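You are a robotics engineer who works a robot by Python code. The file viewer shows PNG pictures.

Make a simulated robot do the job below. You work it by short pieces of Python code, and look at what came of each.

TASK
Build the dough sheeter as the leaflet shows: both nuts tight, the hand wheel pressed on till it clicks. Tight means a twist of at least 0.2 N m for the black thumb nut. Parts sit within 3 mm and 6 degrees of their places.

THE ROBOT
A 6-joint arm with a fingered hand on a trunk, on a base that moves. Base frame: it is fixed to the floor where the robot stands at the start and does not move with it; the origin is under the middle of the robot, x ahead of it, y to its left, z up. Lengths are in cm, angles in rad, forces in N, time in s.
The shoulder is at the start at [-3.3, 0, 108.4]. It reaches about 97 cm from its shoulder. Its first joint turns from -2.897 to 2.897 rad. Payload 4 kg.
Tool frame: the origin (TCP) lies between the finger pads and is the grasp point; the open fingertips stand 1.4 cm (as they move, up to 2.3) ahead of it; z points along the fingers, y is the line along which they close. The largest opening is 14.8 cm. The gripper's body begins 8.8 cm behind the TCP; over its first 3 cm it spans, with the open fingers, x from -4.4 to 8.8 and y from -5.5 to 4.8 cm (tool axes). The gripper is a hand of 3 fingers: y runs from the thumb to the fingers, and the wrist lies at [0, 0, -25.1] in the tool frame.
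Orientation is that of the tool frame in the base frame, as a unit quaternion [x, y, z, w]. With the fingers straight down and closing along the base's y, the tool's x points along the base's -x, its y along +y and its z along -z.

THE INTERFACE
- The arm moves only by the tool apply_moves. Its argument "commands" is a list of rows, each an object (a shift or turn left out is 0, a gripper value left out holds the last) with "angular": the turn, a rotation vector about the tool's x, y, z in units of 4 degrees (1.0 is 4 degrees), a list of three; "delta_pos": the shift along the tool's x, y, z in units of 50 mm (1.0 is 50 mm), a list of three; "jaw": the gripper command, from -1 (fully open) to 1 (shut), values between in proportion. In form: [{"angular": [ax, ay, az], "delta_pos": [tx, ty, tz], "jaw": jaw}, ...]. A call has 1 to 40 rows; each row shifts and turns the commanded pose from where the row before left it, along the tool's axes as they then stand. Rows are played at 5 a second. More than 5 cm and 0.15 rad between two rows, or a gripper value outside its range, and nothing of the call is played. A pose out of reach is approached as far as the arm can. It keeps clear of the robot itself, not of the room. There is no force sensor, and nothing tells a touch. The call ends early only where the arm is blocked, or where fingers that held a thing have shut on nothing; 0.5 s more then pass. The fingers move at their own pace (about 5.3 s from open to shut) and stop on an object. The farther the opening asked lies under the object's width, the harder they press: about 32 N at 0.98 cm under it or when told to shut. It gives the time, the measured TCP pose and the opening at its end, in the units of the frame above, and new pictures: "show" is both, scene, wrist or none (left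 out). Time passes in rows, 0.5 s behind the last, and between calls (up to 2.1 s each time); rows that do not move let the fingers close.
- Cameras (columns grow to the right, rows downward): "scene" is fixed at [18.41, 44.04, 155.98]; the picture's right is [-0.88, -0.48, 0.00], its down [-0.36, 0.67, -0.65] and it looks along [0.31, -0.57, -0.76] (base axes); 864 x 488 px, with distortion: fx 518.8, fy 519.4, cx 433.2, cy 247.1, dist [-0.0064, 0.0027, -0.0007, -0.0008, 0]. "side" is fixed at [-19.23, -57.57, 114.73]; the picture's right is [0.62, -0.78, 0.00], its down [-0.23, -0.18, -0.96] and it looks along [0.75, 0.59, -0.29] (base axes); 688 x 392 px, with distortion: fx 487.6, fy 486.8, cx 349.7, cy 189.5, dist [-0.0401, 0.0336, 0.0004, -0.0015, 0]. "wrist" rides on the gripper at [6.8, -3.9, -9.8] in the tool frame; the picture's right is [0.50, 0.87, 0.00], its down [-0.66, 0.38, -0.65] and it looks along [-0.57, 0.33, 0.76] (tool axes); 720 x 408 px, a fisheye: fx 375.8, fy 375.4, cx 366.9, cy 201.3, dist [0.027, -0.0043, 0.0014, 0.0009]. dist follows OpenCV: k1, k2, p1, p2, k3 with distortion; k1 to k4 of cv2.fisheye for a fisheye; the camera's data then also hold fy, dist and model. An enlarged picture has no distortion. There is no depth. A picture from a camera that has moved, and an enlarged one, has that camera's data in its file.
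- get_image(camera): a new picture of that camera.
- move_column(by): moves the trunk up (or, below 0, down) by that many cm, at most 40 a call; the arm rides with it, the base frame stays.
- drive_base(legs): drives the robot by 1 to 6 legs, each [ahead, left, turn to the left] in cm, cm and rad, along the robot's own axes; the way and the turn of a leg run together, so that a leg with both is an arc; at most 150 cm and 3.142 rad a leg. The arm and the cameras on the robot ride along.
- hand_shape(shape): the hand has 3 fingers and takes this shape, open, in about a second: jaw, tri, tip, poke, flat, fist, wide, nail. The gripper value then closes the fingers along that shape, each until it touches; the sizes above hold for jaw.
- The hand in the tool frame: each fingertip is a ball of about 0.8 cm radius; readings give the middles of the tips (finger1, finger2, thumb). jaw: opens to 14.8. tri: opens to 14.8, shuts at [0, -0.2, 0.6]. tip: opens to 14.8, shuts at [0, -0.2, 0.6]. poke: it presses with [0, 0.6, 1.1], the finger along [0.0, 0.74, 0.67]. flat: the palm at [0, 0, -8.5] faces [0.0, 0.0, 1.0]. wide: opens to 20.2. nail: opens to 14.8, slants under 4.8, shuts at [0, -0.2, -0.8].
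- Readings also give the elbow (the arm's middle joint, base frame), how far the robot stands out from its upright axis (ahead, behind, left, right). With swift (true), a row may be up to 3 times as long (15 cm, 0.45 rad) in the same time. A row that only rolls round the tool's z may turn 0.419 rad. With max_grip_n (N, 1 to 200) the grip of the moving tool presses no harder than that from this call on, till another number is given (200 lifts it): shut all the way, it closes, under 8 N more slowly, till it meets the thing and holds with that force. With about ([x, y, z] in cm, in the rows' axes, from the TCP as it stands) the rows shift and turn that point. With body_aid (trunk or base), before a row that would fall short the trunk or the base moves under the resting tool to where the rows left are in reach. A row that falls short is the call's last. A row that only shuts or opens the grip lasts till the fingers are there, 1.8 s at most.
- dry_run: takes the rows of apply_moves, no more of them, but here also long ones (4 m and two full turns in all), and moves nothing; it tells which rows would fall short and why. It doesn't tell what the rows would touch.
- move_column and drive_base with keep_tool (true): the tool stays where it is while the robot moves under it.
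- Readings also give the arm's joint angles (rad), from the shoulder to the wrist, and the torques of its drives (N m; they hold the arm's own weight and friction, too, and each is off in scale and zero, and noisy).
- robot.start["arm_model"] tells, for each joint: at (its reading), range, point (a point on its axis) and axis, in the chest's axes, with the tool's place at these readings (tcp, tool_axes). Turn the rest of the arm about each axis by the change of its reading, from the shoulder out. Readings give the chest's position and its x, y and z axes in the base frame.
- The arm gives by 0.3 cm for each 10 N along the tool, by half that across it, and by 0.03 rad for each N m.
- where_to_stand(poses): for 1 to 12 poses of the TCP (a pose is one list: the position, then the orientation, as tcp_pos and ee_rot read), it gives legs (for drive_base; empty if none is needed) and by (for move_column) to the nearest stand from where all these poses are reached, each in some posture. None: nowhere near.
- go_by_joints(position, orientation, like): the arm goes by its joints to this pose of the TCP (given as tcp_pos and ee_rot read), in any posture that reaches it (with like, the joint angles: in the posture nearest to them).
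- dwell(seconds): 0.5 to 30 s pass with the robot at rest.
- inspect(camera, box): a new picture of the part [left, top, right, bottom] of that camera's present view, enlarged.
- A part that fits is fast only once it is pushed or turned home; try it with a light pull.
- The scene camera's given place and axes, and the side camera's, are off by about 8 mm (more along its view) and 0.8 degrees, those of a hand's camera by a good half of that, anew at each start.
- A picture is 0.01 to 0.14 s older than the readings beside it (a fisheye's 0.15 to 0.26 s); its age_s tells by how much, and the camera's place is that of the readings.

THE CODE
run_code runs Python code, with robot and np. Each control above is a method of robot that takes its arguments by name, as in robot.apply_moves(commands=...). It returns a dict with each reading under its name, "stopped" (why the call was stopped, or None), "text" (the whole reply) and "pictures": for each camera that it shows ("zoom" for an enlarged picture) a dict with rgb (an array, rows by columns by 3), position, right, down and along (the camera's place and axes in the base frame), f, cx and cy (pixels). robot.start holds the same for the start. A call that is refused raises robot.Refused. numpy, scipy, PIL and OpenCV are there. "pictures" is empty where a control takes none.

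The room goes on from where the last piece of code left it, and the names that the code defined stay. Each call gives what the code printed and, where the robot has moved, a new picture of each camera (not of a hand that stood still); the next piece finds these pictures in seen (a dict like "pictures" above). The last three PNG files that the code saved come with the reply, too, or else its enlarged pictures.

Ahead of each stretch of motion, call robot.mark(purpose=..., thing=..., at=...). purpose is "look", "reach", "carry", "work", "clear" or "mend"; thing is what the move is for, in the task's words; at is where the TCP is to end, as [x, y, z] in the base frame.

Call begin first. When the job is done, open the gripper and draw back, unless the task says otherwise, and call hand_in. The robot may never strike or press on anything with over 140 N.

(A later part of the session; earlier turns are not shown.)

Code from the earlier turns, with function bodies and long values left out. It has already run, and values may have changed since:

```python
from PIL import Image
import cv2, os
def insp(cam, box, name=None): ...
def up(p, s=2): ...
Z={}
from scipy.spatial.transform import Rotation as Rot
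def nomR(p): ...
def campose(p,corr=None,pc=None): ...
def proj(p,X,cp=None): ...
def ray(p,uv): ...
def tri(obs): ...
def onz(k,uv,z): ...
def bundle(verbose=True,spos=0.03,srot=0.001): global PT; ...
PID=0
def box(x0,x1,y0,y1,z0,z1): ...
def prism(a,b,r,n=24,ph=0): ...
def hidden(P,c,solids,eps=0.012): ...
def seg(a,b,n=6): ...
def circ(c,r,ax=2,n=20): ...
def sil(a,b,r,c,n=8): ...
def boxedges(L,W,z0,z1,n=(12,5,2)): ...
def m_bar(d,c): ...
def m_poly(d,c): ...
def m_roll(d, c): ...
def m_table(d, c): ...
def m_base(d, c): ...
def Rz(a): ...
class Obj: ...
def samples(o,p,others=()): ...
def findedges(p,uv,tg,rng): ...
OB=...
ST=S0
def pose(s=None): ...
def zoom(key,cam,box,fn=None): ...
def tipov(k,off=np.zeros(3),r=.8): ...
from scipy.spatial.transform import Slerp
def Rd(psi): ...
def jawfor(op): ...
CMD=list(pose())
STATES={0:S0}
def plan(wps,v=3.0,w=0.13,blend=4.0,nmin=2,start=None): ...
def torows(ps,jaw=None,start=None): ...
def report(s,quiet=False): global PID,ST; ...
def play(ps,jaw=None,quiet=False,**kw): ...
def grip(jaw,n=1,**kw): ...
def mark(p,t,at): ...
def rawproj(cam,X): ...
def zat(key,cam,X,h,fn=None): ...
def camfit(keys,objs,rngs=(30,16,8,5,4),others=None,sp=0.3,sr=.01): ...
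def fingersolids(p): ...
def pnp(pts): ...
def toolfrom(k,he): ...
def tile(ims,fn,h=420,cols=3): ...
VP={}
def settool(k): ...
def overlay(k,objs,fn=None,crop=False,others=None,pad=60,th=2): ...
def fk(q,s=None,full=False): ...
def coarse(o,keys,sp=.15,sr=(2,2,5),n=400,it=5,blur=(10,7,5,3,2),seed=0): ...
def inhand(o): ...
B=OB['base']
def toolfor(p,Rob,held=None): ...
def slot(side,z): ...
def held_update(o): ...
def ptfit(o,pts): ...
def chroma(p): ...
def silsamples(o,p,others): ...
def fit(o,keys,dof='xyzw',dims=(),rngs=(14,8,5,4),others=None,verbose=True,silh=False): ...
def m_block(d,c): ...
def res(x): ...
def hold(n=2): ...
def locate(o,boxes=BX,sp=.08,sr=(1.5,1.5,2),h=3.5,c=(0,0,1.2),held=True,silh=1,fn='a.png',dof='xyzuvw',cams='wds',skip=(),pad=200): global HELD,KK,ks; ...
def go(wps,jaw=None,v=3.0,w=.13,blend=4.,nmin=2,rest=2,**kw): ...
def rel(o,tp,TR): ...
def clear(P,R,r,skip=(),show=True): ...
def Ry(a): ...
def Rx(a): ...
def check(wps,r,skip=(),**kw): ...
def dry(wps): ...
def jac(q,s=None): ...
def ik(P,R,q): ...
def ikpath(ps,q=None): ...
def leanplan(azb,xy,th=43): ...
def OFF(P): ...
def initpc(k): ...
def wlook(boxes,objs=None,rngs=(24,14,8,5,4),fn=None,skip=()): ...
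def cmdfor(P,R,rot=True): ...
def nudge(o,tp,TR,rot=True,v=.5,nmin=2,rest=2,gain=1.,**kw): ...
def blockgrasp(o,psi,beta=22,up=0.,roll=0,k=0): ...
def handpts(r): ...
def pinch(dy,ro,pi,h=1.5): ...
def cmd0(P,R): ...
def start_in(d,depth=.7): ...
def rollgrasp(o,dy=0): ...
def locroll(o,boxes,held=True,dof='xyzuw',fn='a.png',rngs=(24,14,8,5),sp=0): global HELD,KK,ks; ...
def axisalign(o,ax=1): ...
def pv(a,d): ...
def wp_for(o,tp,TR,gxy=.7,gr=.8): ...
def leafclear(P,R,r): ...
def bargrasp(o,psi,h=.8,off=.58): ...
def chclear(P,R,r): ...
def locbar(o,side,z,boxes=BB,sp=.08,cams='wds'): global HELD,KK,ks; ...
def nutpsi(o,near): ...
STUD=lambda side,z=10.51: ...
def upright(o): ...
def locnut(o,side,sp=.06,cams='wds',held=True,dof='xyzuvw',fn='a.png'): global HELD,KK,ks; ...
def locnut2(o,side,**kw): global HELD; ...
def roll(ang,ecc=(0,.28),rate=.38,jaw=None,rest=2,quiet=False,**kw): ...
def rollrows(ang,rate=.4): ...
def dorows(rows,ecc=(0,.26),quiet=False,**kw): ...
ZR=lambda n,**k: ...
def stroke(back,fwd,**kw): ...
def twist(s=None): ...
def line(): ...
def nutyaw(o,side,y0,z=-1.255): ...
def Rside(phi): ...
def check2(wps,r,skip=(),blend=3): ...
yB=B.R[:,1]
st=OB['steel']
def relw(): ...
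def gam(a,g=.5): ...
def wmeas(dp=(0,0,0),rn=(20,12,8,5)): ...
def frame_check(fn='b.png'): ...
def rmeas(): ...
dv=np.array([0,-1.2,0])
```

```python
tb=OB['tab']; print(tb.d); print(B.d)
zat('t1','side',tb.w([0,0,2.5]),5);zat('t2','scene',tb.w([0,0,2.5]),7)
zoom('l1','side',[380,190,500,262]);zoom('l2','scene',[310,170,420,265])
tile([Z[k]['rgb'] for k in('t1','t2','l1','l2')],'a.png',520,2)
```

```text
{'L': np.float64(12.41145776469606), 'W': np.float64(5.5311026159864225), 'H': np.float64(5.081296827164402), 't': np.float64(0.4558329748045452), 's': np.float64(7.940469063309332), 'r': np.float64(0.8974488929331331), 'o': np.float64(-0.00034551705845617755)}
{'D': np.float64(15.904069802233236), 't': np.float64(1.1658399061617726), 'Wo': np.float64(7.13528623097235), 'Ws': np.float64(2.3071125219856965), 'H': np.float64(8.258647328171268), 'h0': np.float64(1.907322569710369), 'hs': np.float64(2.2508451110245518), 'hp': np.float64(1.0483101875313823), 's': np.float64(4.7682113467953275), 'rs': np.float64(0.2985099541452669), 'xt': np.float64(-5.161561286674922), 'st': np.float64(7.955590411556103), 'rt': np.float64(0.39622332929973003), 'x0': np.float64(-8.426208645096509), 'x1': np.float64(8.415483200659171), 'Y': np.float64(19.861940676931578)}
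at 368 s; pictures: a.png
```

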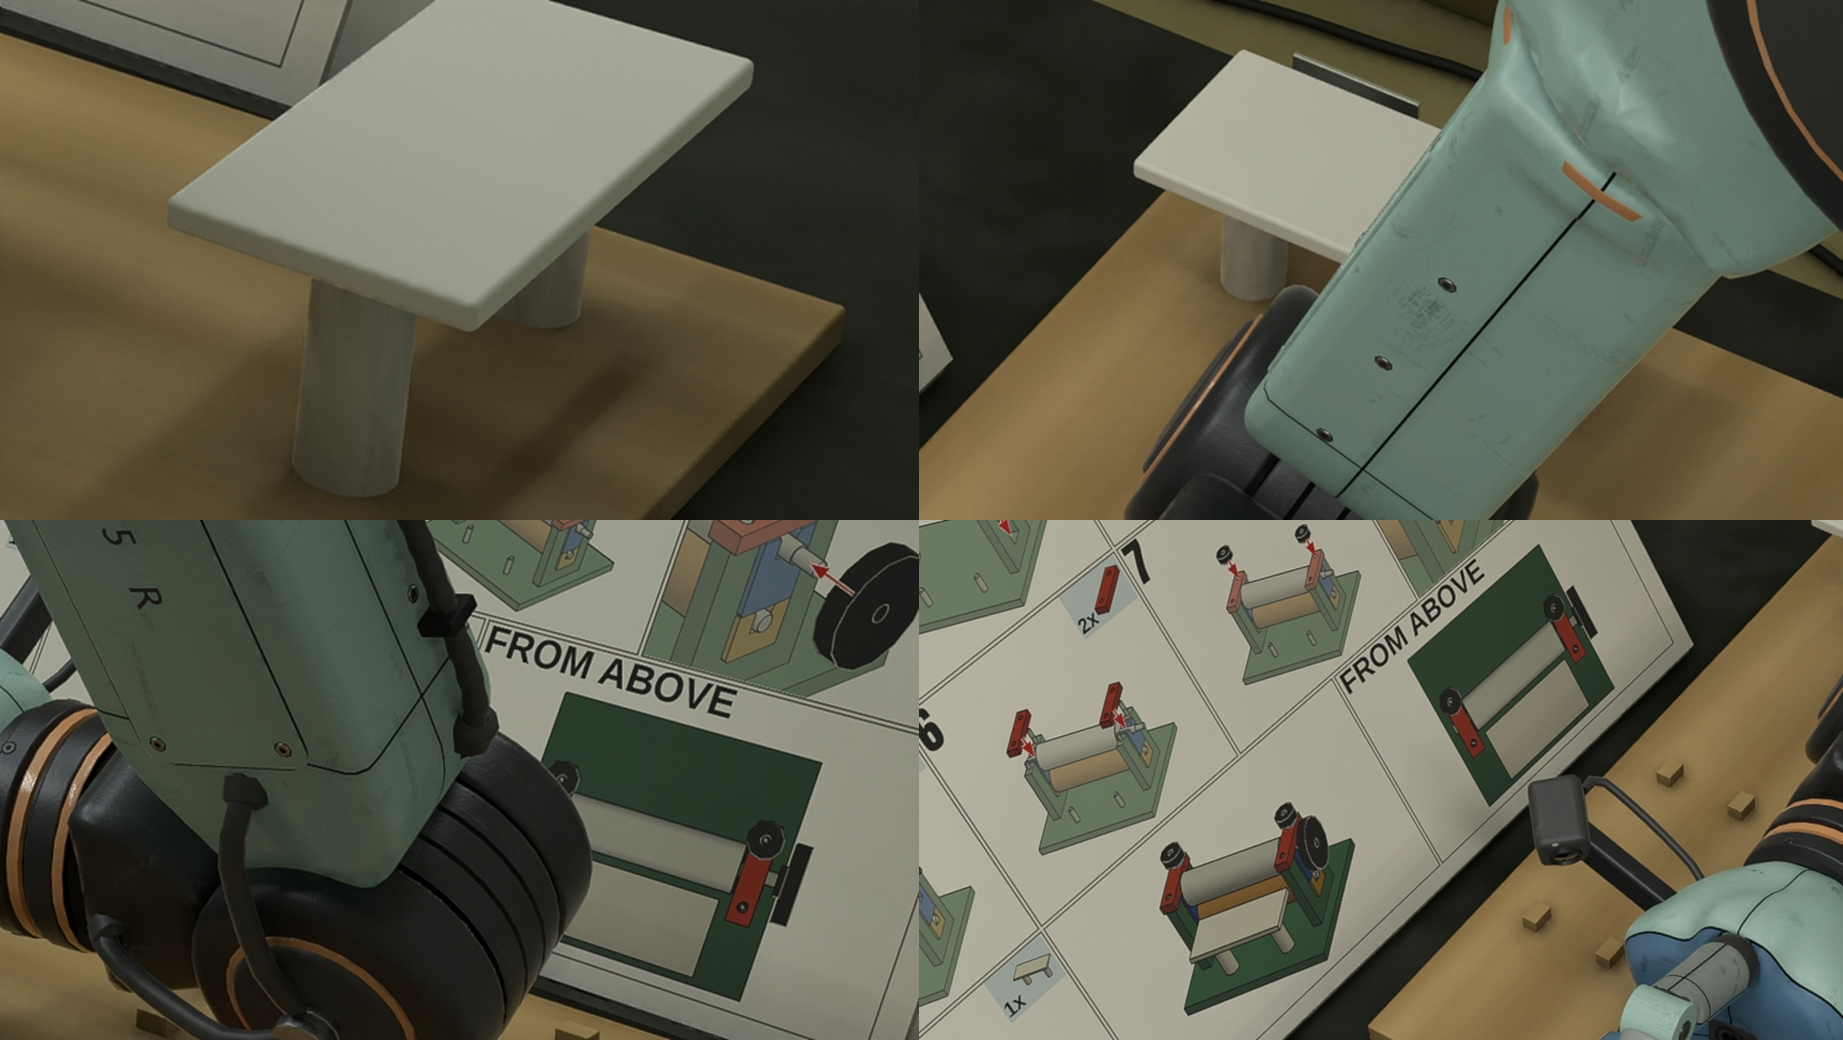

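```python
last=None
for k in sorted(STATES):
    s_=STATES[k]
    t=np.array(s_['fingertips']);r=np.hypot(t[:,0],t[:,1])
    key=round(s_['opening']*3)
    if key!=last: print(k,s_['opening'],((r-.8)*2).round(2),t[:,2].round(2))
    last=key
print(ST['text'] if 'text' in ST else ST.keys())
print([ (k,Z[k]['pid']) for k in Z if Z[k]['pid']<3])
```

```text
0 14.79 [14.79 14.78 14.82] [0.6 0.6 0.6]
1 4.64 [4.43 4.55 4.6 ] [0.59 0.61 0.57]
3 2.49 [1.54 2.16 2.38] [0.4  0.51 0.66]
4 1.67 [1.12 0.62 1.44] [0.48 0.35 0.58]
7 5.0 [4.82 4.58 4.86] [0.46 0.6  0.57]
10 1.76 [-0.25  0.65  1.36] [0.21 0.32 0.51]
11 2.16 [1.88 1.91 1.86] [0.59 0.56 0.58]
12 0.0 [ 0.03  0.38 -0.28] [0.68 0.62 0.69]
13 3.66 [3.72 3.94 3.7 ] [0.58 0.56 0.57]
14 1.79 [0.79 2.04 1.54] [0.42 0.6  0.63]
17 3.55 [3.58 3.67 3.62] [0.43 0.65 0.58]
18 3.87 [4.02 3.89 4.08] [0.63 0.6  0.61]
19 0.0 [-0.65  0.07 -0.82] [0.5  0.57 0.37]
20 3.93 [3.86 4.09 4.  ] [0.62 0.56 0.58]
21 2.03 [1.68 2.32 2.04] [0.43 0.6  0.55]
28 4.2 [3.91 4.17 4.14] [0.56 0.6  0.7 ]
29 3.27 [3.13 3.47 3.28] [0.57 0.53 0.64]
31 1.55 [1.61 1.   1.28] [0.54 0.34 0.69]
32 1.22 [1.4  0.7  1.12] [0.67 0.48 0.57]
34 3.94 [3.99 3.71 4.12] [0.6  0.57 0.58]
36 2.27 [1.97 1.8  2.22] [0.58 0.53 0.58]
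42 4.34 [3.88 4.18 4.4 ] [0.65 0.66 0.54]
43 6.7 [6.6  6.66 6.8 ] [0.61 0.61 0.56]
45 4.11 [2.8  2.27 5.04] [0.41 0.41 0.63]
52 6.46 [6.55 6.48 6.32] [0.62 0.6  0.65]
53 3.87 [3.93 4.   4.12] [0.54 0.62 0.54]
54 2.23 [2.19 2.12 2.08] [0.51 0.51 0.6 ]
56 2.06 [1.94 2.09 2.08] [0.5  0.53 0.6 ]
59 2.21 [1.98 1.82 1.82] [0.54 0.46 0.5 ]
61 2.06 [1.74 1.7  2.  ] [0.48 0.41 0.58]
64 3.85 [3.76 3.72 3.88] [0.58 0.68 0.56]
65 3.8 [3.76 4.06 3.88] [0.58 0.62 0.56]
66 2.31 [1.82 2.   2.44] [0.5  0.46 0.67]
73 3.95 [3.78 3.96 3.9 ] [0.45 0.58 0.62]
74 6.65 [6.92 6.84 6.74] [0.61 0.66 0.65]
75 3.63 [2.23 2.21 5.78] [0.65 0.65 0.62]
76 3.16 [ 0.09 -0.07  6.38] [0.54 0.49 0.56]
77 3.23 [ 0.04 -0.08  6.4 ] [0.48 0.6  0.6 ]
80 7.33 [7.34 7.47 7.22] [0.63 0.58 0.6 ]
81 3.92 [3.93 3.67 3.84] [0.5  0.56 0.65]
82 2.39 [1.27 1.71 2.62] [0.54 0.49 0.61]
89 4.03 [3.97 3.91 3.96] [0.6  0.72 0.6 ]
91 2.29 [1.25 0.61 2.72] [0.4  0.44 0.64]
92 2.13 [1.   0.15 2.48] [0.28 0.36 0.51]
94 3.76 [3.5  3.54 3.9 ] [0.56 0.59 0.56]
95 2.47 [1.23 1.2  2.86] [0.36 0.42 0.62]
106 3.84 [4.09 3.75 4.04] [0.61 0.65 0.62]
108 2.12 [2.21 2.33 1.58] [0.53 0.57 0.63]
110 2.17 [2.21 2.11 1.58] [0.46 0.45 0.63]
112 2.16 [2.39 2.39 1.58] [0.56 0.49 0.63]
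118 2.21 [2.14 2.12 1.72] [0.59 0.61 0.55]
132 3.93 [3.9  4.05 3.84] [0.61 0.62 0.61]
134 2.26 [2.02 2.1  1.92] [0.52 0.54 0.63]
140 2.05 [2.2  2.15 1.88] [0.63 0.64 0.65]
152 3.93 [3.91 3.88 4.02] [0.56 0.59 0.57]
153 6.91 [6.8  6.93 6.8 ] [0.58 0.63 0.61]
154 5.0 [4.79 4.75 4.76] [0.48 0.5  0.4 ]
clock: 368.3
tcp_pos: [47.94, 2.78, 82.58]
ee_rot: [-0.707, -0.012, 0.012, 0.707]
opening: 5.04
shape: jaw
fingertips: [[2.82, 1.62, 0.51], [-2.71, 1.55, 0.48], [-0.03, -3.08, 0.56]]
joint angles: [0.382, 1.234, 0.0, 1.285, 1.225, 1.805, 0.417]
joint torques: [4.0, -23.63, 0.37, -4.05, 0.53, 1.23, -0.06]
elbow: [31.69, -13.31, 111.4]
joints allow a turn about the tool's z of: [2.443, -3.316]
trunk travel left (down, up): [-23.6, 8.1]
robot x, y, heading: [-0.1, 0.1, 0.001]
stands out: [57.7, 29.9, 35.4, 26.7]
chest position: [-6.23, 0.08, 108.78]
chest axes: [[0.9867, 0.0001, -0.1628], [-0.0001, 1.0, -0.0004], [0.1628, 0.0004, 0.9867]]
Traceback (most recent call last):
  File "code168", line 9, in <module>
    print([ (k,Z[k]['pid']) for k in Z if Z[k]['pid']<3])
                                          ~~~~^^^^^^^
KeyError: 'pid'
at 368 s; pictures: none, as the robot has not moved
```

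```python
def Rv_(c): # vertical hand, tool x at base angle c
    return Rz(c)@np.diag([1.,-1,-1])
def tabgrip(p,Rt,free_ang,side,lean,e=.15,r=7.85,zt=.6,zc=4.78):
    # side: +1 free finger toward obj +y
    f=Rt[:,1]*side;fa=np.degrees(np.arctan2(f[1],f[0]));R=Rv_(fa+free_ang)
    ax=np.cross([0,0,1.],f);R=Rot.from_rotvec(ax/np.linalg.norm(ax)*np.radians(lean)).as_matrix()@R
    u=np.array([np.cos(np.radians(free_ang)),np.sin(np.radians(free_ang)),0])
    C=p+Rt@np.array([0,e*side,zc]);return C-R@(-u*r/2+[0,0,zt]),R
TP=B.w([B.d['xt'],0,0])
for fa in (30,150):
  for side in (1,-1):
    TRt=B.R@Rz(90*side)
    for lean in (10,):
        P1,R1=tabgrip(tb.p,tb.R,fa,side,lean);P2,R2=tabgrip(TP,TRt,fa,side,lean)
        print('---',fa,side,lean,P1.round(1),P2.round(1))
        w1=[(CMD[0]-yB*3,None),(np.array([49,-15,92.]),Slerp([0,1],Rot.from_matrix([CMD[1],R1]))(.7).as_matrix()),(P1+[0,0,6],R1),(P1,R1)]
        ps=plan(w1);Q=ikpath(ps);print(len(ps))
        ps=plan([(P1+[0,0,6],R1),(P2+[0,0,6],R2),(P2,R2)],start=(P1,R1));ikpath(ps,Q[-1]);print(len(ps))
        print(clear(P1,R1,8.9,skip=['tab']),leafclear(P1,R1,8.9),leafclear(P1+[0,0,6],R1,11),clear(P2,R2,7.85,skip=['tab']),clear(P2,R2,8.6,skip=['tab']),clear(P2+[0,0,2.5],R2,7.85,skip=['tab']))
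```

```text
--- 30 1 10 [ 53.5 -31.6  79.8] [38.2 14.  80.2]
end q [ 0.45  0.9   0.    1.22 -0.13  0.81 -0.82] limit margin 0.05 min|q6| 0.81 max step 0.13 err 0.01
25
end q [-0.36  0.47  0.    2.19 -0.62  0.19 -1.17] limit margin 0.37 min|q6| 0.19 max step 0.11 err 0.01
23
{'zmin': 76.86} 2.68 4.12 {'b1': 1.44, 'base': 1.0, 'zmin': 77.39} {'b1': 1.15, 'b2': 1.34, 'base': 0.54, 'zmin': 77.26} {'b1': 1.1, 'b2': 1.13, 'base': 1.0, 'zmin': 79.89}
--- 30 -1 10 [ 53.  -39.8  79.8] [38.2 14.  80.2]
end q [0.67 1.24 0.   0.53 0.25 1.35 1.94] limit margin 0.18 min|q6| 1.14 max step 0.16 err 0.01
23
end q [-0.36  0.47  0.    2.19 -0.62  0.19  5.11] limit margin -2.11 min|q6| 0.19 max step 0.29 err 0.01
25
{'zmin': 76.86} 2.72 4.24 {'b1': 1.44, 'base': 1.0, 'zmin': 77.39} {'b1': 1.15, 'b2': 1.34, 'base': 0.54, 'zmin': 77.26} {'b1': 1.1, 'b2': 1.13, 'base': 1.0, 'zmin': 79.89}
--- 150 1 10 [ 53.5 -31.6  79.8] [38.2 14.  80.2]
end q [ 0.45  0.9   0.    1.22 -0.13  0.81  3.37] limit margin -0.37 min|q6| 0.57 max step 0.27 err 0.01
25
end q [-0.36  0.47  0.    2.19 -0.62  0.19  3.02] limit margin -0.37 min|q6| 0.19 max step 0.11 err 0.01
23
{'zmin': 76.86} 2.68 4.12 {'b2': 1.39, 'base': 1.0, 'zmin': 77.39} {'b1': 1.39, 'b2': 1.11, 'base': 0.54, 'zmin': 77.26} {'b1': 1.17, 'b2': 1.05, 'base': 1.0, 'zmin': 79.89}
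--- 150 -1 10 [ 53.  -39.8  79.8] [38.2 14.  80.2]
end q [ 0.67  1.24  0.    0.53  0.25  1.35 -0.15] limit margin 0.17 min|q6| 1.35 max step 0.10 err 0.01
23
end q [-0.36  0.47  0.    2.19 -0.62  0.19  3.02] limit margin -0.01 min|q6| 0.19 max step 0.29 err 0.01
25
{'zmin': 76.86} 2.72 4.24 {'b2': 1.39, 'base': 1.0, 'zmin': 77.39} {'b1': 1.39, 'b2': 1.11, 'base': 0.54, 'zmin': 77.26} {'b1': 1.17, 'b2': 1.05, 'base': 1.0, 'zmin': 79.89}
at 368 s; pictures: none, as the robot has not moved
```

```python
Pn,Rn=pose();Pn=Pn+[-.25,.1,.38]
for r_ in (4,5,6,7,8,9,10,11): print(r_,clear(Pn+yB*.9,Rn,r_,skip=['wh']),leafclear(Pn,Rn,r_),chclear(Pn,Rn,r_))
TRt=B.R@Rz(90);LEAN=7
P1,R1=tabgrip(tb.p,tb.R,30,1,LEAN,e=.15);P2,R2=tabgrip(TP,TRt,30,1,LEAN,e=.15)
print(clear(P2,R2,7.85,skip=['tab']),clear(P2,R2,8.6,skip=['tab']))
Ph,Rh=cmd0(P1+[0,0,3.0],R1)
Sl=Slerp([0,1],Rot.from_matrix([CMD[1],Rh]))
Rmid=Slerp([0,1],Rot.from_matrix([CMD[1],Rv_(35)]))
w1=[(CMD[0]-yB*2.5+[0,0,.6],Rmid(.1).as_matrix()),(np.array([47.5,-10,88.]),Rmid(.75).as_matrix()),(np.array([49.5,-26,88.]),Sl(1).as_matrix()@Rz(25)),(Ph+[0,0,2],Rh),(Ph,Rh)]
ps=plan(w1);Q=ikpath(ps);print(len(ps))
for (p,R),q in zip(ps,Q[1:]): print(p.round(1),q.round(2),clear(p,R,10,skip=[]),leafclear(p,R,10))
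ikpath(plan([(P2+[0,0,6],R2),(P2,R2)],start=(Ph,Rh)),Q[-1]);
```

```text
4 {'u1': 1.19, 'n2': 1.15, 'base': 0.51, 'zmin': 77.46} 11.57 1.53
5 {'base': 0.68, 'zmin': 77.46} 11.57 1.53
6 {'base': 1.22, 'zmin': 77.46} 11.57 1.53
7 {'zmin': 77.46} 11.56 1.53
8 {'zmin': 77.46} 10.99 1.53
9 {'zmin': 77.46} 10.25 1.53
10 {'zmin': 77.13} 9.52 1.53
11 {'zmin': 76.63} 8.57 1.53
{'b1': 1.3, 'b2': 1.49, 'base': 1.0, 'zmin': 78.0} {'b1': 1.0, 'b2': 1.18, 'base': 0.54, 'zmin': 77.91}
end q [ 0.47  0.86  0.    1.19 -0.05  0.89 -0.89] limit margin 0.20 min|q6| 0.85 max step 0.15 err 0.01
25
[47.9  2.  83. ] [0.39 1.2  0.   1.29 1.19 1.78 0.42] {'zmin': 77.01} 9.28
[47.9  0.8 83.3] [0.41 1.16 0.   1.29 1.13 1.75 0.42] {'zmin': 77.13} 9.27
[47.9 -0.7 83.8] [0.42 1.1  0.   1.3  1.05 1.68 0.41] {'zmin': 77.45} 9.38
[47.9 -1.9 84.4] [0.43 1.04 0.   1.33 0.97 1.61 0.41] {'zmin': 77.92} 9.59
[47.8 -3.1 84.9] [0.43 0.97 0.   1.35 0.89 1.54 0.4 ] {'zmin': 78.51} 9.81
[47.7 -4.3 85.5] [0.42 0.91 0.   1.38 0.81 1.47 0.4 ] {'zmin': 79.22} 10.06
[47.7 -5.6 86. ] [0.41 0.84 0.   1.41 0.73 1.4  0.41] {'zmin': 80.06} 10.34
[47.6 -6.8 86.6] [0.4  0.78 0.   1.44 0.65 1.32 0.41] {'zmin': 81.0} 10.63
[47.6 -8.  87.1] [0.39 0.72 0.   1.48 0.57 1.23 0.43] {'zmin': 82.05} 10.94
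[47.6 -9.3 87.6] [0.37 0.67 0.   1.51 0.49 1.16 0.44] {'zmin': 83.1} 11.22
[ 47.6 -10.7  87.9] [0.36 0.64 0.   1.52 0.4  1.11 0.42] {'zmin': 83.86} 11.35
[ 47.8 -12.4  88. ] [0.36 0.64 0.   1.5  0.33 1.1  0.35] {'zmin': 84.29} 11.37
[ 48.  -14.1  88. ] [0.36 0.65 0.   1.48 0.27 1.1  0.27] {'zmin': 84.58} 11.4
[ 48.2 -15.8  88. ] [0.37 0.65 0.   1.46 0.21 1.08 0.18] {'zmin': 84.93} 11.51
[ 48.4 -17.5  88. ] [0.37 0.65 0.   1.45 0.15 1.06 0.09] {'zmin': 85.31} 11.7
[ 48.7 -19.2  88. ] [ 0.38  0.65  0.    1.45  0.1   1.03 -0.  ] {'zmin': 85.73} 11.95
[ 48.9 -21.   88. ] [ 0.39  0.65  0.    1.45  0.05  0.99 -0.1 ] {'zmin': 85.97} 12.27
[ 49.1 -22.7  88. ] [ 0.39  0.64  0.    1.47  0.01  0.94 -0.19] {'zmin': 85.84} 12.63
[ 49.3 -24.4  88. ] [ 0.41  0.63  0.    1.48 -0.03  0.89 -0.3 ] {'zmin': 85.64} 12.99
[ 49.9 -26.1  87.7] [ 0.42  0.65  0.    1.46 -0.06  0.85 -0.42] {'zmin': 85.17} 11.72
[ 50.8 -27.7  87. ] [ 0.44  0.69  0.    1.41 -0.06  0.85 -0.55] {'zmin': 84.42} 9.65
[ 52.1 -29.4  86.1] [ 0.45  0.75  0.    1.32 -0.06  0.88 -0.7 ] {'zmin': 83.49} 7.21
[ 53.3 -31.   85.2] [ 0.47  0.81  0.    1.22 -0.05  0.91 -0.85] {'zmin': 82.58} 4.86
[ 53.7 -31.5  83.9] [ 0.47  0.85  0.    1.19 -0.05  0.91 -0.89] {'zmin': 81.27} 3.61
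[ 53.7 -31.5  83. ] [ 0.47  0.86  0.    1.19 -0.05  0.89 -0.89] {'zmin': 80.28} 3.12
end q [-0.35  0.48  0.    2.15 -0.37  0.26 -1.43] limit margin 0.41 min|q6| 0.26 max step 0.11 err 0.00
at 368 s; pictures: none, as the robot has not moved
```

```python
dv=np.array([0,.38,0])
mark('clear','hand wheel',CMD[0]+B.R@dv)
s=go([(CMD[0]+B.R@dv,None)],jaw=1,v=.6,rest=0)
s=robot.hand_shape(shape='wide');report(s,False);print(s['text'][:300])
st.p=st.p+yB*.1
d,ax=wmeas([0,.1,0],rn=(30,20,12,8,5));rmeas()
```

```text
#162 t=369.0 stop=None P=[47.92  2.88 82.57] err=[ 0.056 -0.198 -0.236] rerr(deg)=[0.291 0.084 0.072] open=5.04
   tips [[2.82, 1.62, 0.51], [-2.82, 1.6, 0.45], [-0.03, -3.08, 0.56]] q [0.379, 1.234, 0.0, 1.283, 1.227, 1.803, 0.419] tau [-0.22, -23.34, 0.25, -4.09, 0.7, 1.01, -0.06] chest [-6.3, 0.02, 108.98]
#163 t=369.9 stop=None P=[47.98  2.94 82.56] err=[ 0.116 -0.138 -0.246] rerr(deg)=[0.291 0.084 0.072] open=16.1
   tips [[8.84, 5.09, -0.67], [-9.25, 5.31, -0.95], [0.0, -10.01, -0.64]] q [0.379, 1.234, 0.0, 1.285, 1.229, 1.801, 0.419] tau [1.21, -23.01, -0.01, -3.42, 0.42, 0.91, -0.05] chest [-6.29, 0.05, 108.99]
clock: 369.9
tcp_pos: [47.98, 2.94, 82.56]
ee_rot: [-0.706, -0.011, 0.012, 0.708]
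opening: 16.1
shape: wide
fingertips: [[8.84, 5.09, -0.67], [-9.25, 5.31, -0.95], [0.0, -10.01, -0.64]]
joint angles: [0.379, 1.234, 0.0, 1.285, 1.229, 1.801, 0.419]
joint torques: [1.21, -23.01, -0.01, -3.42, 0.42, 0.
p [47.763  4.771 82.95 ] yaw,pitch,roll [  2.207 -34.787  89.651] {} n 189 med 0.96 sd [0.009 0.01  0.007 0.005 0.028 0.004]
hub - TCP read [-0.165  1.837  0.39 ]
hub face vs tip (B axes) [ 0.113  1.582 -0.016] axis tilt deg (x,z) [-0.387 -0.286]
steel in B [ 0.    -0.025  7.481]
base shift [-0.011  0.014 -0.024] [0.127 0.    0.016]
insertion [ 0.063  1.642 -0.017]
at 370 s; pictures: scene, wrist, side, a.png
```

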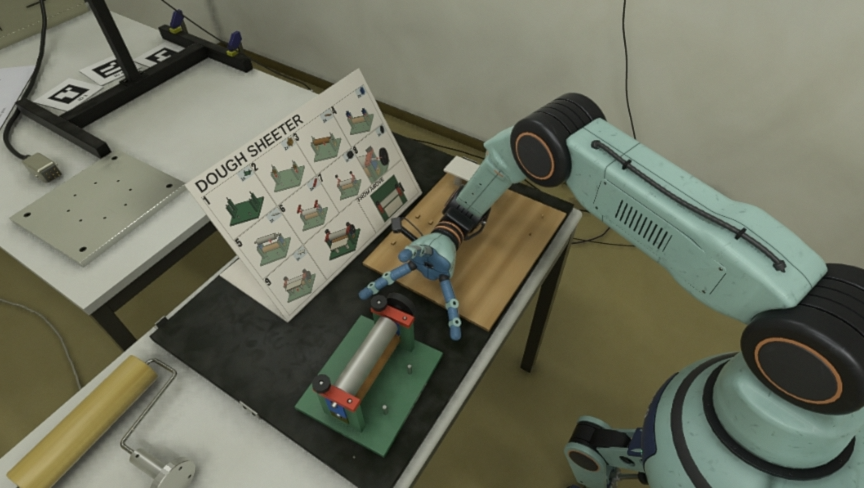

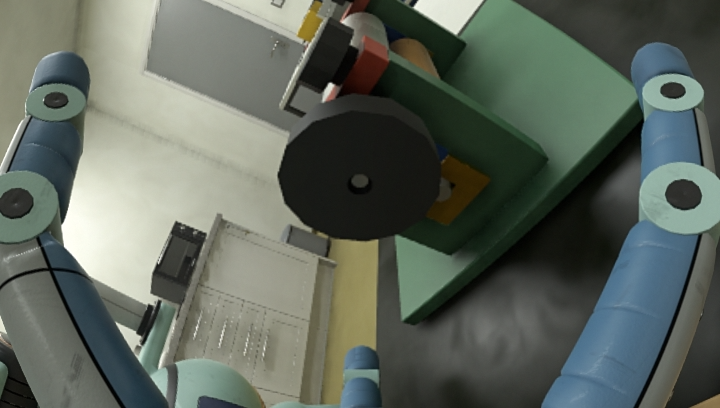

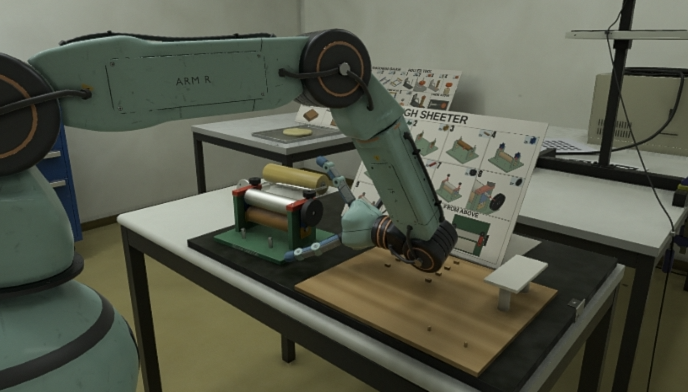

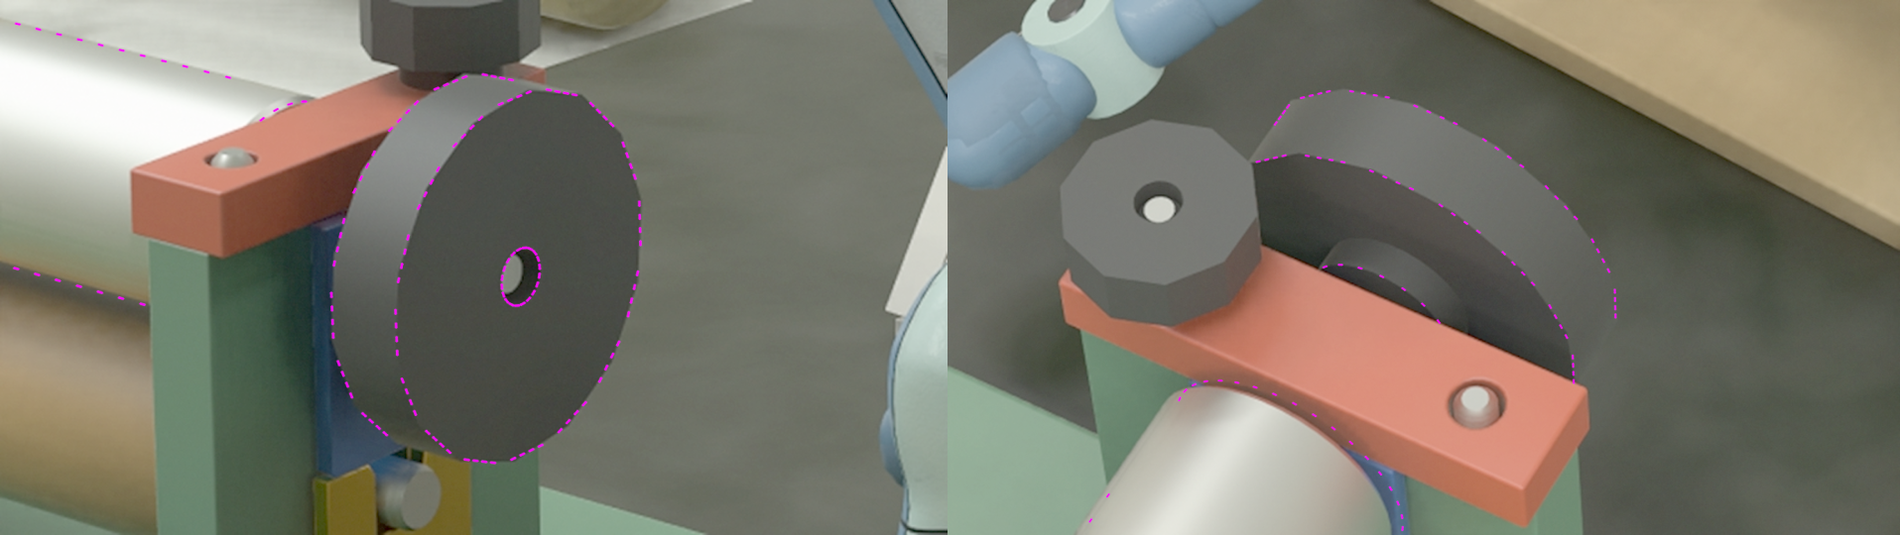

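```python
st.p=st.p+yB*.18;rmeas()
jw=lambda op:float(np.clip(1-2*op/20.2,-1,1))
w1=[(CMD[0]-yB*2.5+[0,0,.6],Rmid(.1).as_matrix()),(np.array([47.5,-10,88.]),Rmid(.75).as_matrix()),(np.array([49.5,-26,88.]),Rh@Rz(25)),(Ph+[0,0,2],Rh),(Ph,Rh)]
assert dry(w1)
mark('reach','white table',P1)
s=go(w1,jaw=jw(16.3),v=3,w=.13,rest=2)
```

```text
steel in B [0.003 0.169 7.48 ]
base shift [-0.011  0.014 -0.024] [0.129 0.    0.017]
insertion [ 0.06   1.447 -0.016]
every row is in reach

#164 t=375.6 stop=None P=[ 53.82 -31.58  82.6 ] err=[ 0.094 -0.035 -0.35 ] rerr(deg)=[0.103 0.006 0.013] open=16.14
   tips [[7.79, 4.4, 0.17], [-7.79, 4.4, 0.1], [-0.04, -8.82, 0.27]] q [0.466, 0.874, 0.0, 1.178, -0.051, 0.894, -0.89] tau [1.6, -24.1, 0.07, -6.45, 0.0, -0.08, -0.01] chest [-6.3, 0.05, 108.98]
at 376 s; pictures: scene, wrist, side, 1280_zoom.png, 1281_zoom.png, 1282_zoom.png
```

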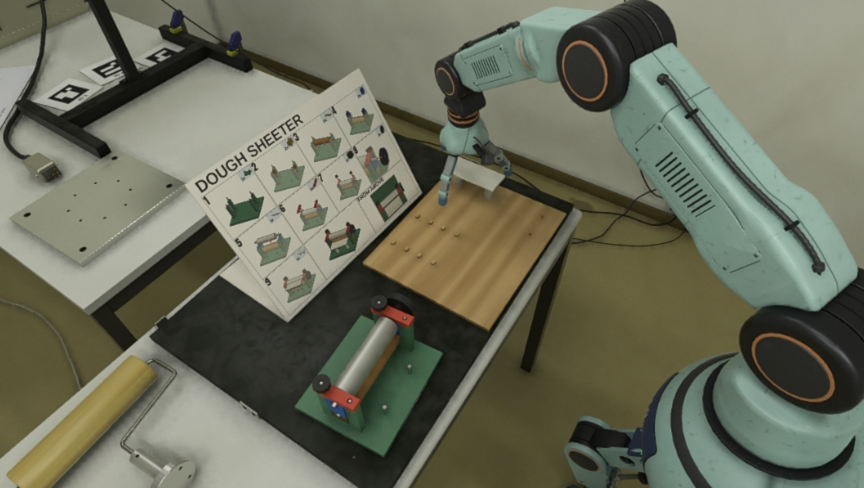

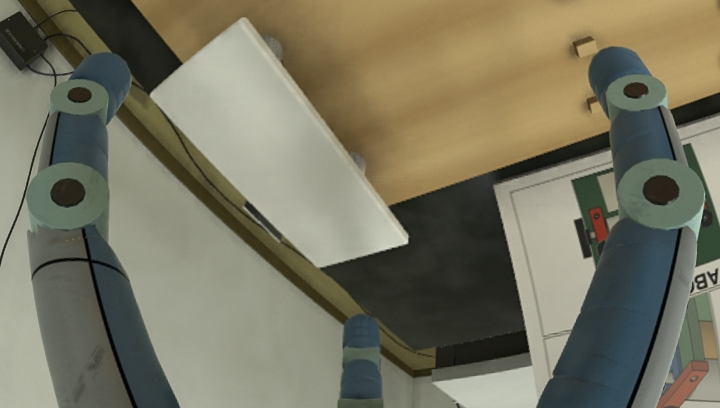

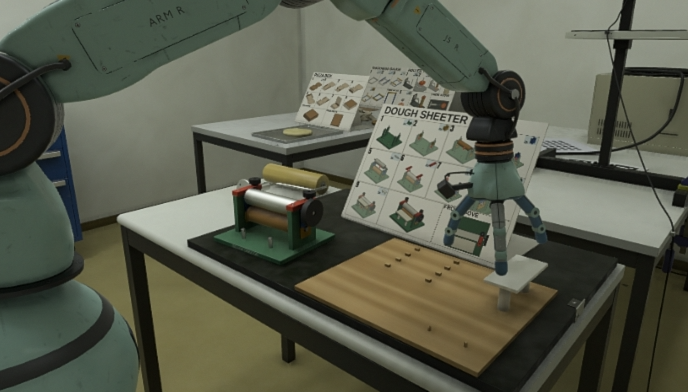

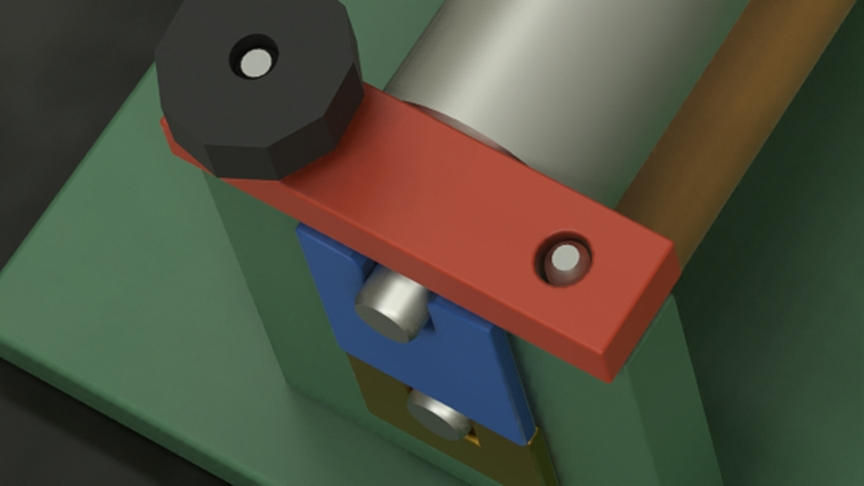

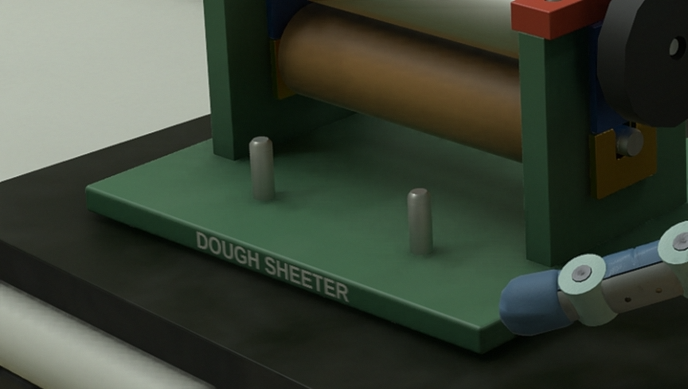

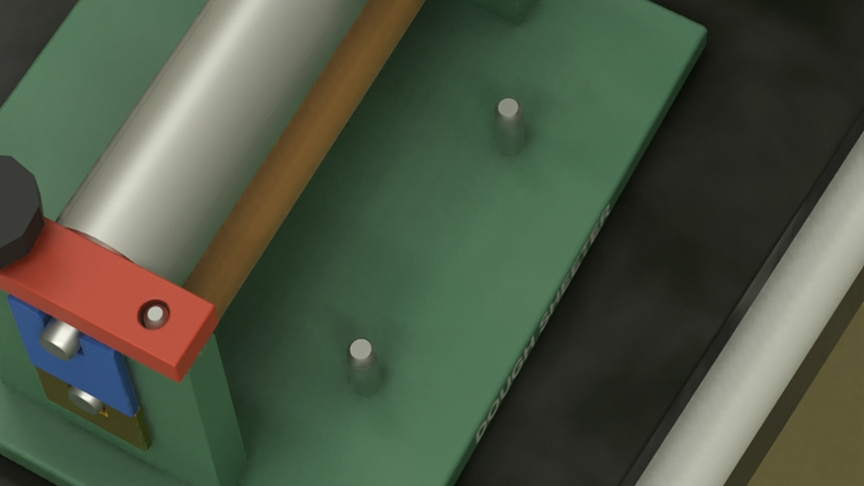

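```python
o=tb
BTb=[[130,0,330,200],[230,100,430,300],[540,20,640,120]]
p0,R0_=o.p.copy(),o.R.copy()
ks=wlook(BTb[:2],objs=[o])
print(inhand(o))
def tipov(k,objs):
    im=overlay(k,objs);p=Z[k];P,R=VP[PID];cp=campose(p)
    for t in np.array(ST['fingertips']):
        X=P+R@t;v=X-cp[0];v/=np.linalg.norm(v);a=np.cross(v,[0,0,1.]);a/=np.linalg.norm(a);b=np.cross(v,a)
        th=np.linspace(0,6.28,40);uv=proj(p,X+.8*(np.cos(th)[:,None]*a+np.sin(th)[:,None]*b),cp)
        for q in uv:
            if abs(q).max()<5000: cv2.circle(im,(int(q[0]),int(q[1])),2,(255,255,0),-1)
    return im
zat('dg','side',o.w([0,0,5]),6);zat('sg','scene',o.w([0,0,5]),7);Z['dg']['tool']=Z['sg']['tool']=VP[PID]
tile([tipov(k,[o]) for k in ks+['dg','sg']],'a.png',520,2)
```

```text
cam 164 [0.044 0.096 0.208] [-0.143  0.094 -0.234] n 125 med 0.11
tool 164 [ 53.648 -31.828  82.797] vs read [-0.172 -0.248  0.197] [-0.039 -0.134 -0.281] vs cmd [-0.078 -0.283 -0.153] [ 0.064 -0.129 -0.268]
in hand [-2.469 -1.601  8.086] [60.113  0.12   7.058] tips in obj [[0.07, 12.77, 6.4], [7.84, -0.63, 8.14], [-7.49, -0.52, 7.92]]
(array([-2.469, -1.601,  8.086]), array([[-0.498,  0.86 , -0.108],
       [ 0.867,  0.495, -0.059],
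       [ 0.002, -0.123, -0.992]]))
at 376 s; pictures: a.png
```

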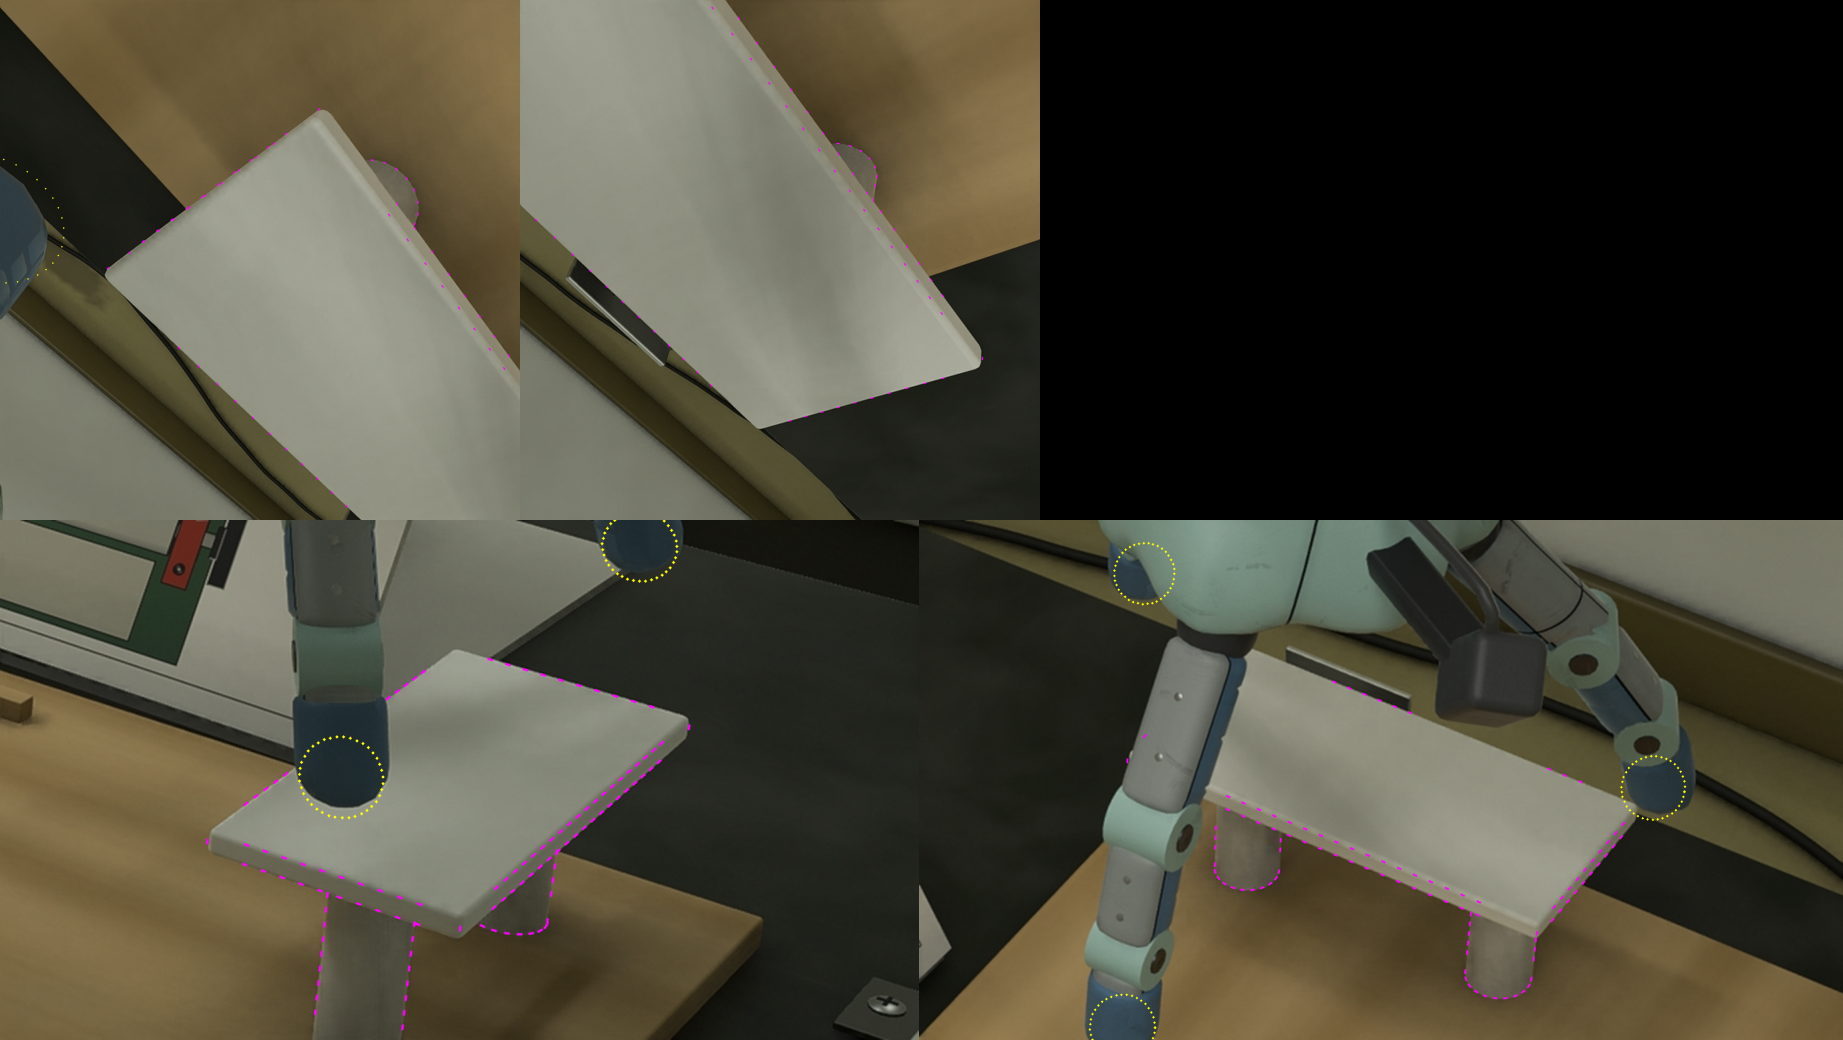

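```python
P,R=VP[PID];T=np.array(ST['fingertips'])
for i in range(2): k=zat(f'f{i}','side',P+R@T[i]+[0,0,2],4);Z[k]['tool']=VP[PID]
zoom('f2','wrist',[30,30,190,190]);zoom('f3','wrist',[550,30,710,190])
tile([tipov('f0',[o]),tipov('f1',[o]),Z['f2']['rgb'],Z['f3']['rgb']],'a.png',520,2)
print(robot.start['pictures'].keys())
Image.fromarray(robot.start['pictures']['wrist']['rgb']).save('b.png')
```

```text
dict_keys(['scene', 'wrist', 'side'])
at 376 s; pictures: a.png, b.png
```

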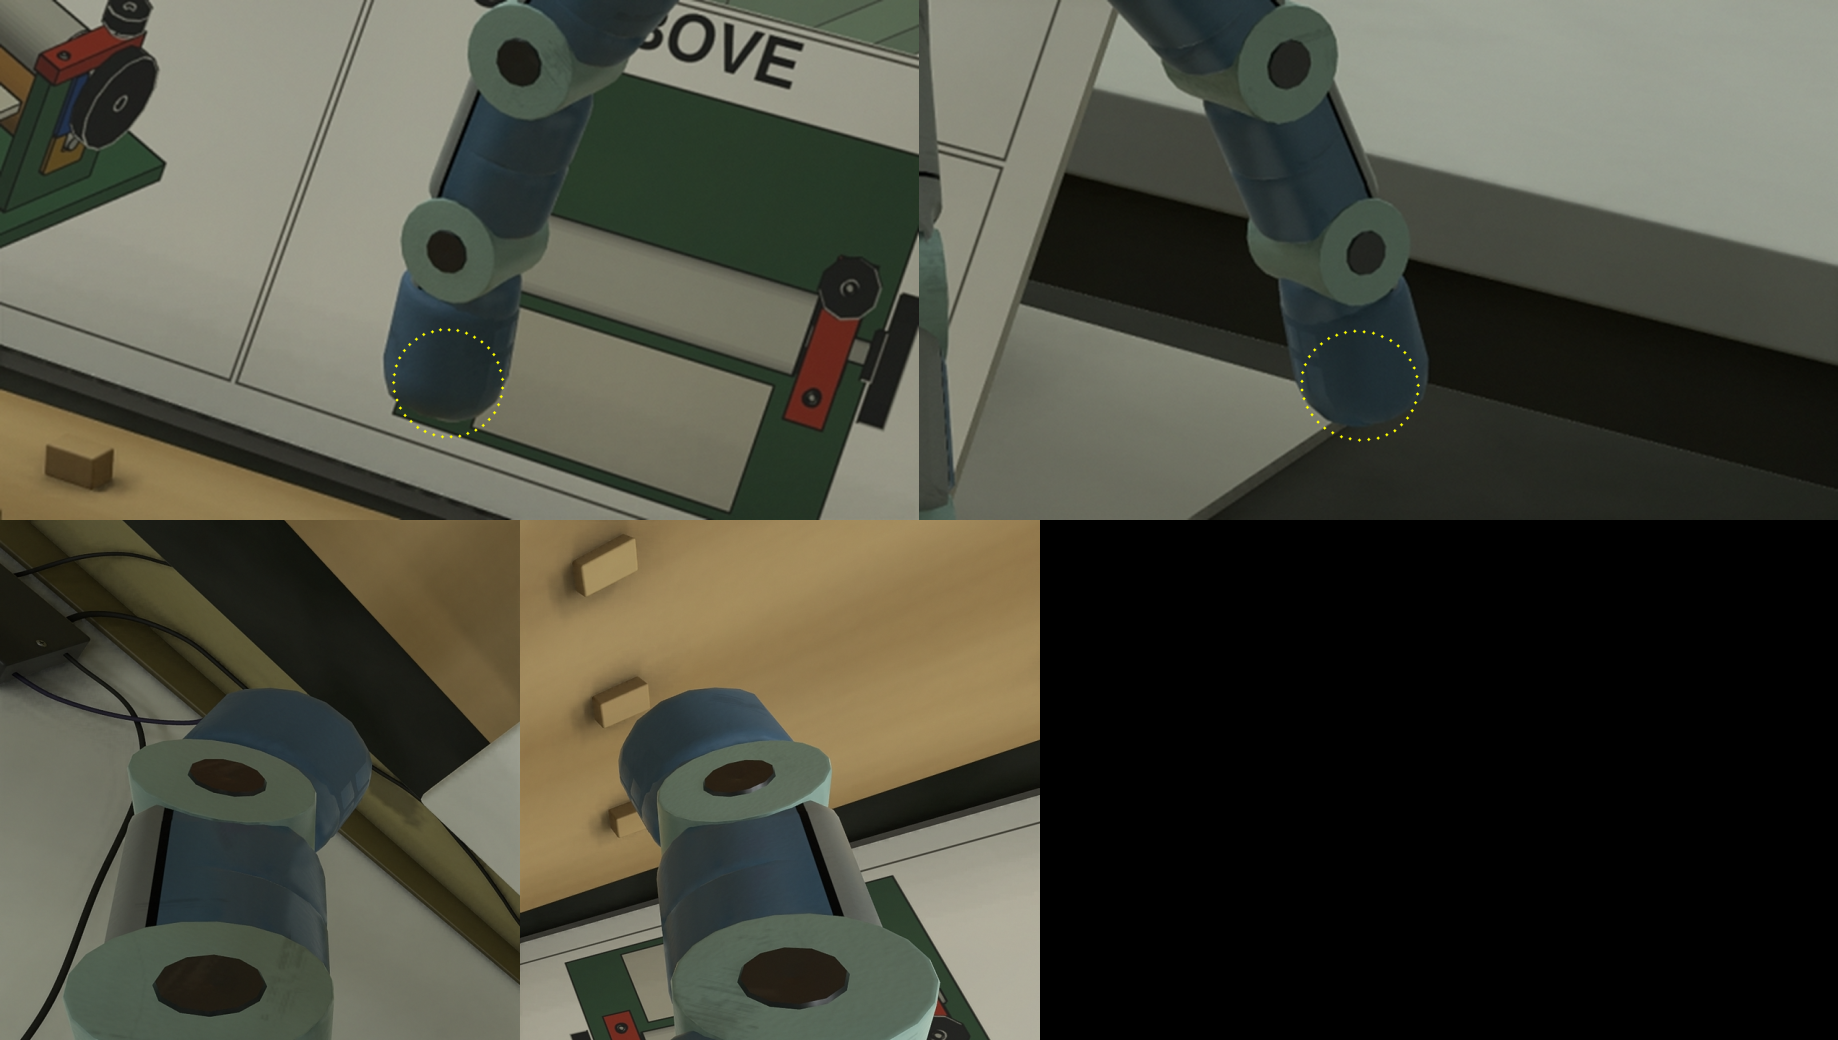

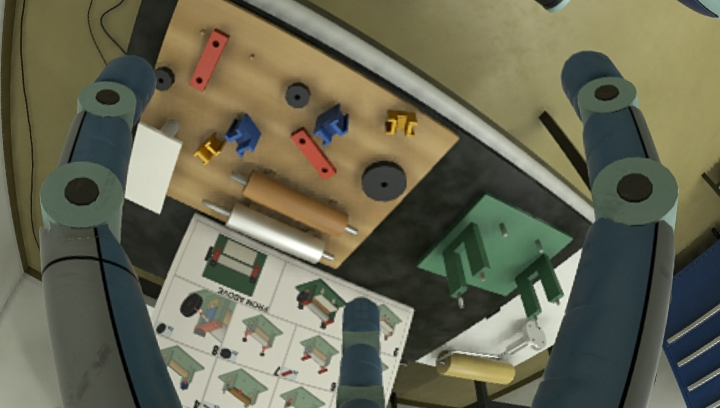

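```python
P1,R1=tabgrip(tb.p,tb.R,30,1,LEAN,e=.05,r=8.05,zc=4.3)
Pc,Rc=cmdfor(P1,R1);print(Pc-CMD[0])
mark('reach','white table',P1)
ps=plan([(Pc+[0,0,1.8],Rc),(Pc,Rc)],v=1.2,blend=1)
s=play(ps+[ps[-1]]*2,jaw=jw(15.9))
ks=wlook([[90,20,290,220],[230,130,450,350]],objs=[o]);inhand(o)
zat('dg','side',o.w([0,0,4]),6);zat('sg','scene',o.w([0,0,4]),7);Z['dg']['tool']=Z['sg']['tool']=VP[PID]
tile([tipov(k,[o]) for k in ks+['dg','sg']],'a.png',520,2);print((VP[PID][0]-P1)@o.R)
```

```text
[-0.128  0.219 -3.259]
#165 t=377.1 stop=None P=[ 53.65 -31.51  79.34] err=[ 0.053 -0.183 -0.351] rerr(deg)=[-0.023 -0.221 -0.079] open=15.71
   tips [[7.62, 4.46, 0.35], [-7.61, 4.38, 0.24], [-0.05, -8.7, 0.23]] q [0.461, 0.922, 0.0, 1.189, -0.056, 0.838, -0.88] tau [1.23, -24.08, 0.28, -5.88, -0.09, -0.04, -0.02] chest [-6.29, 0.05, 108.98]
cam 165 [-0.082 -0.145  0.163] [-0.062 -0.047  0.049] n 123 med 0.2
tool 165 [ 53.415 -31.674  79.557] vs read [-0.235 -0.164  0.217] [ 0.073 -0.218 -0.135] vs cmd [-0.182 -0.347 -0.134] [ 0.05  -0.439 -0.214]
in hand [-3.05  -1.676  4.885] [59.985  0.314  6.995] tips in obj [[-0.05, 12.77, 3.0], [7.5, -0.34, 4.76], [-7.61, -0.35, 4.69]]
[-0.101 -0.07   0.019]
at 377 s; pictures: scene, wrist, side, a.png
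```

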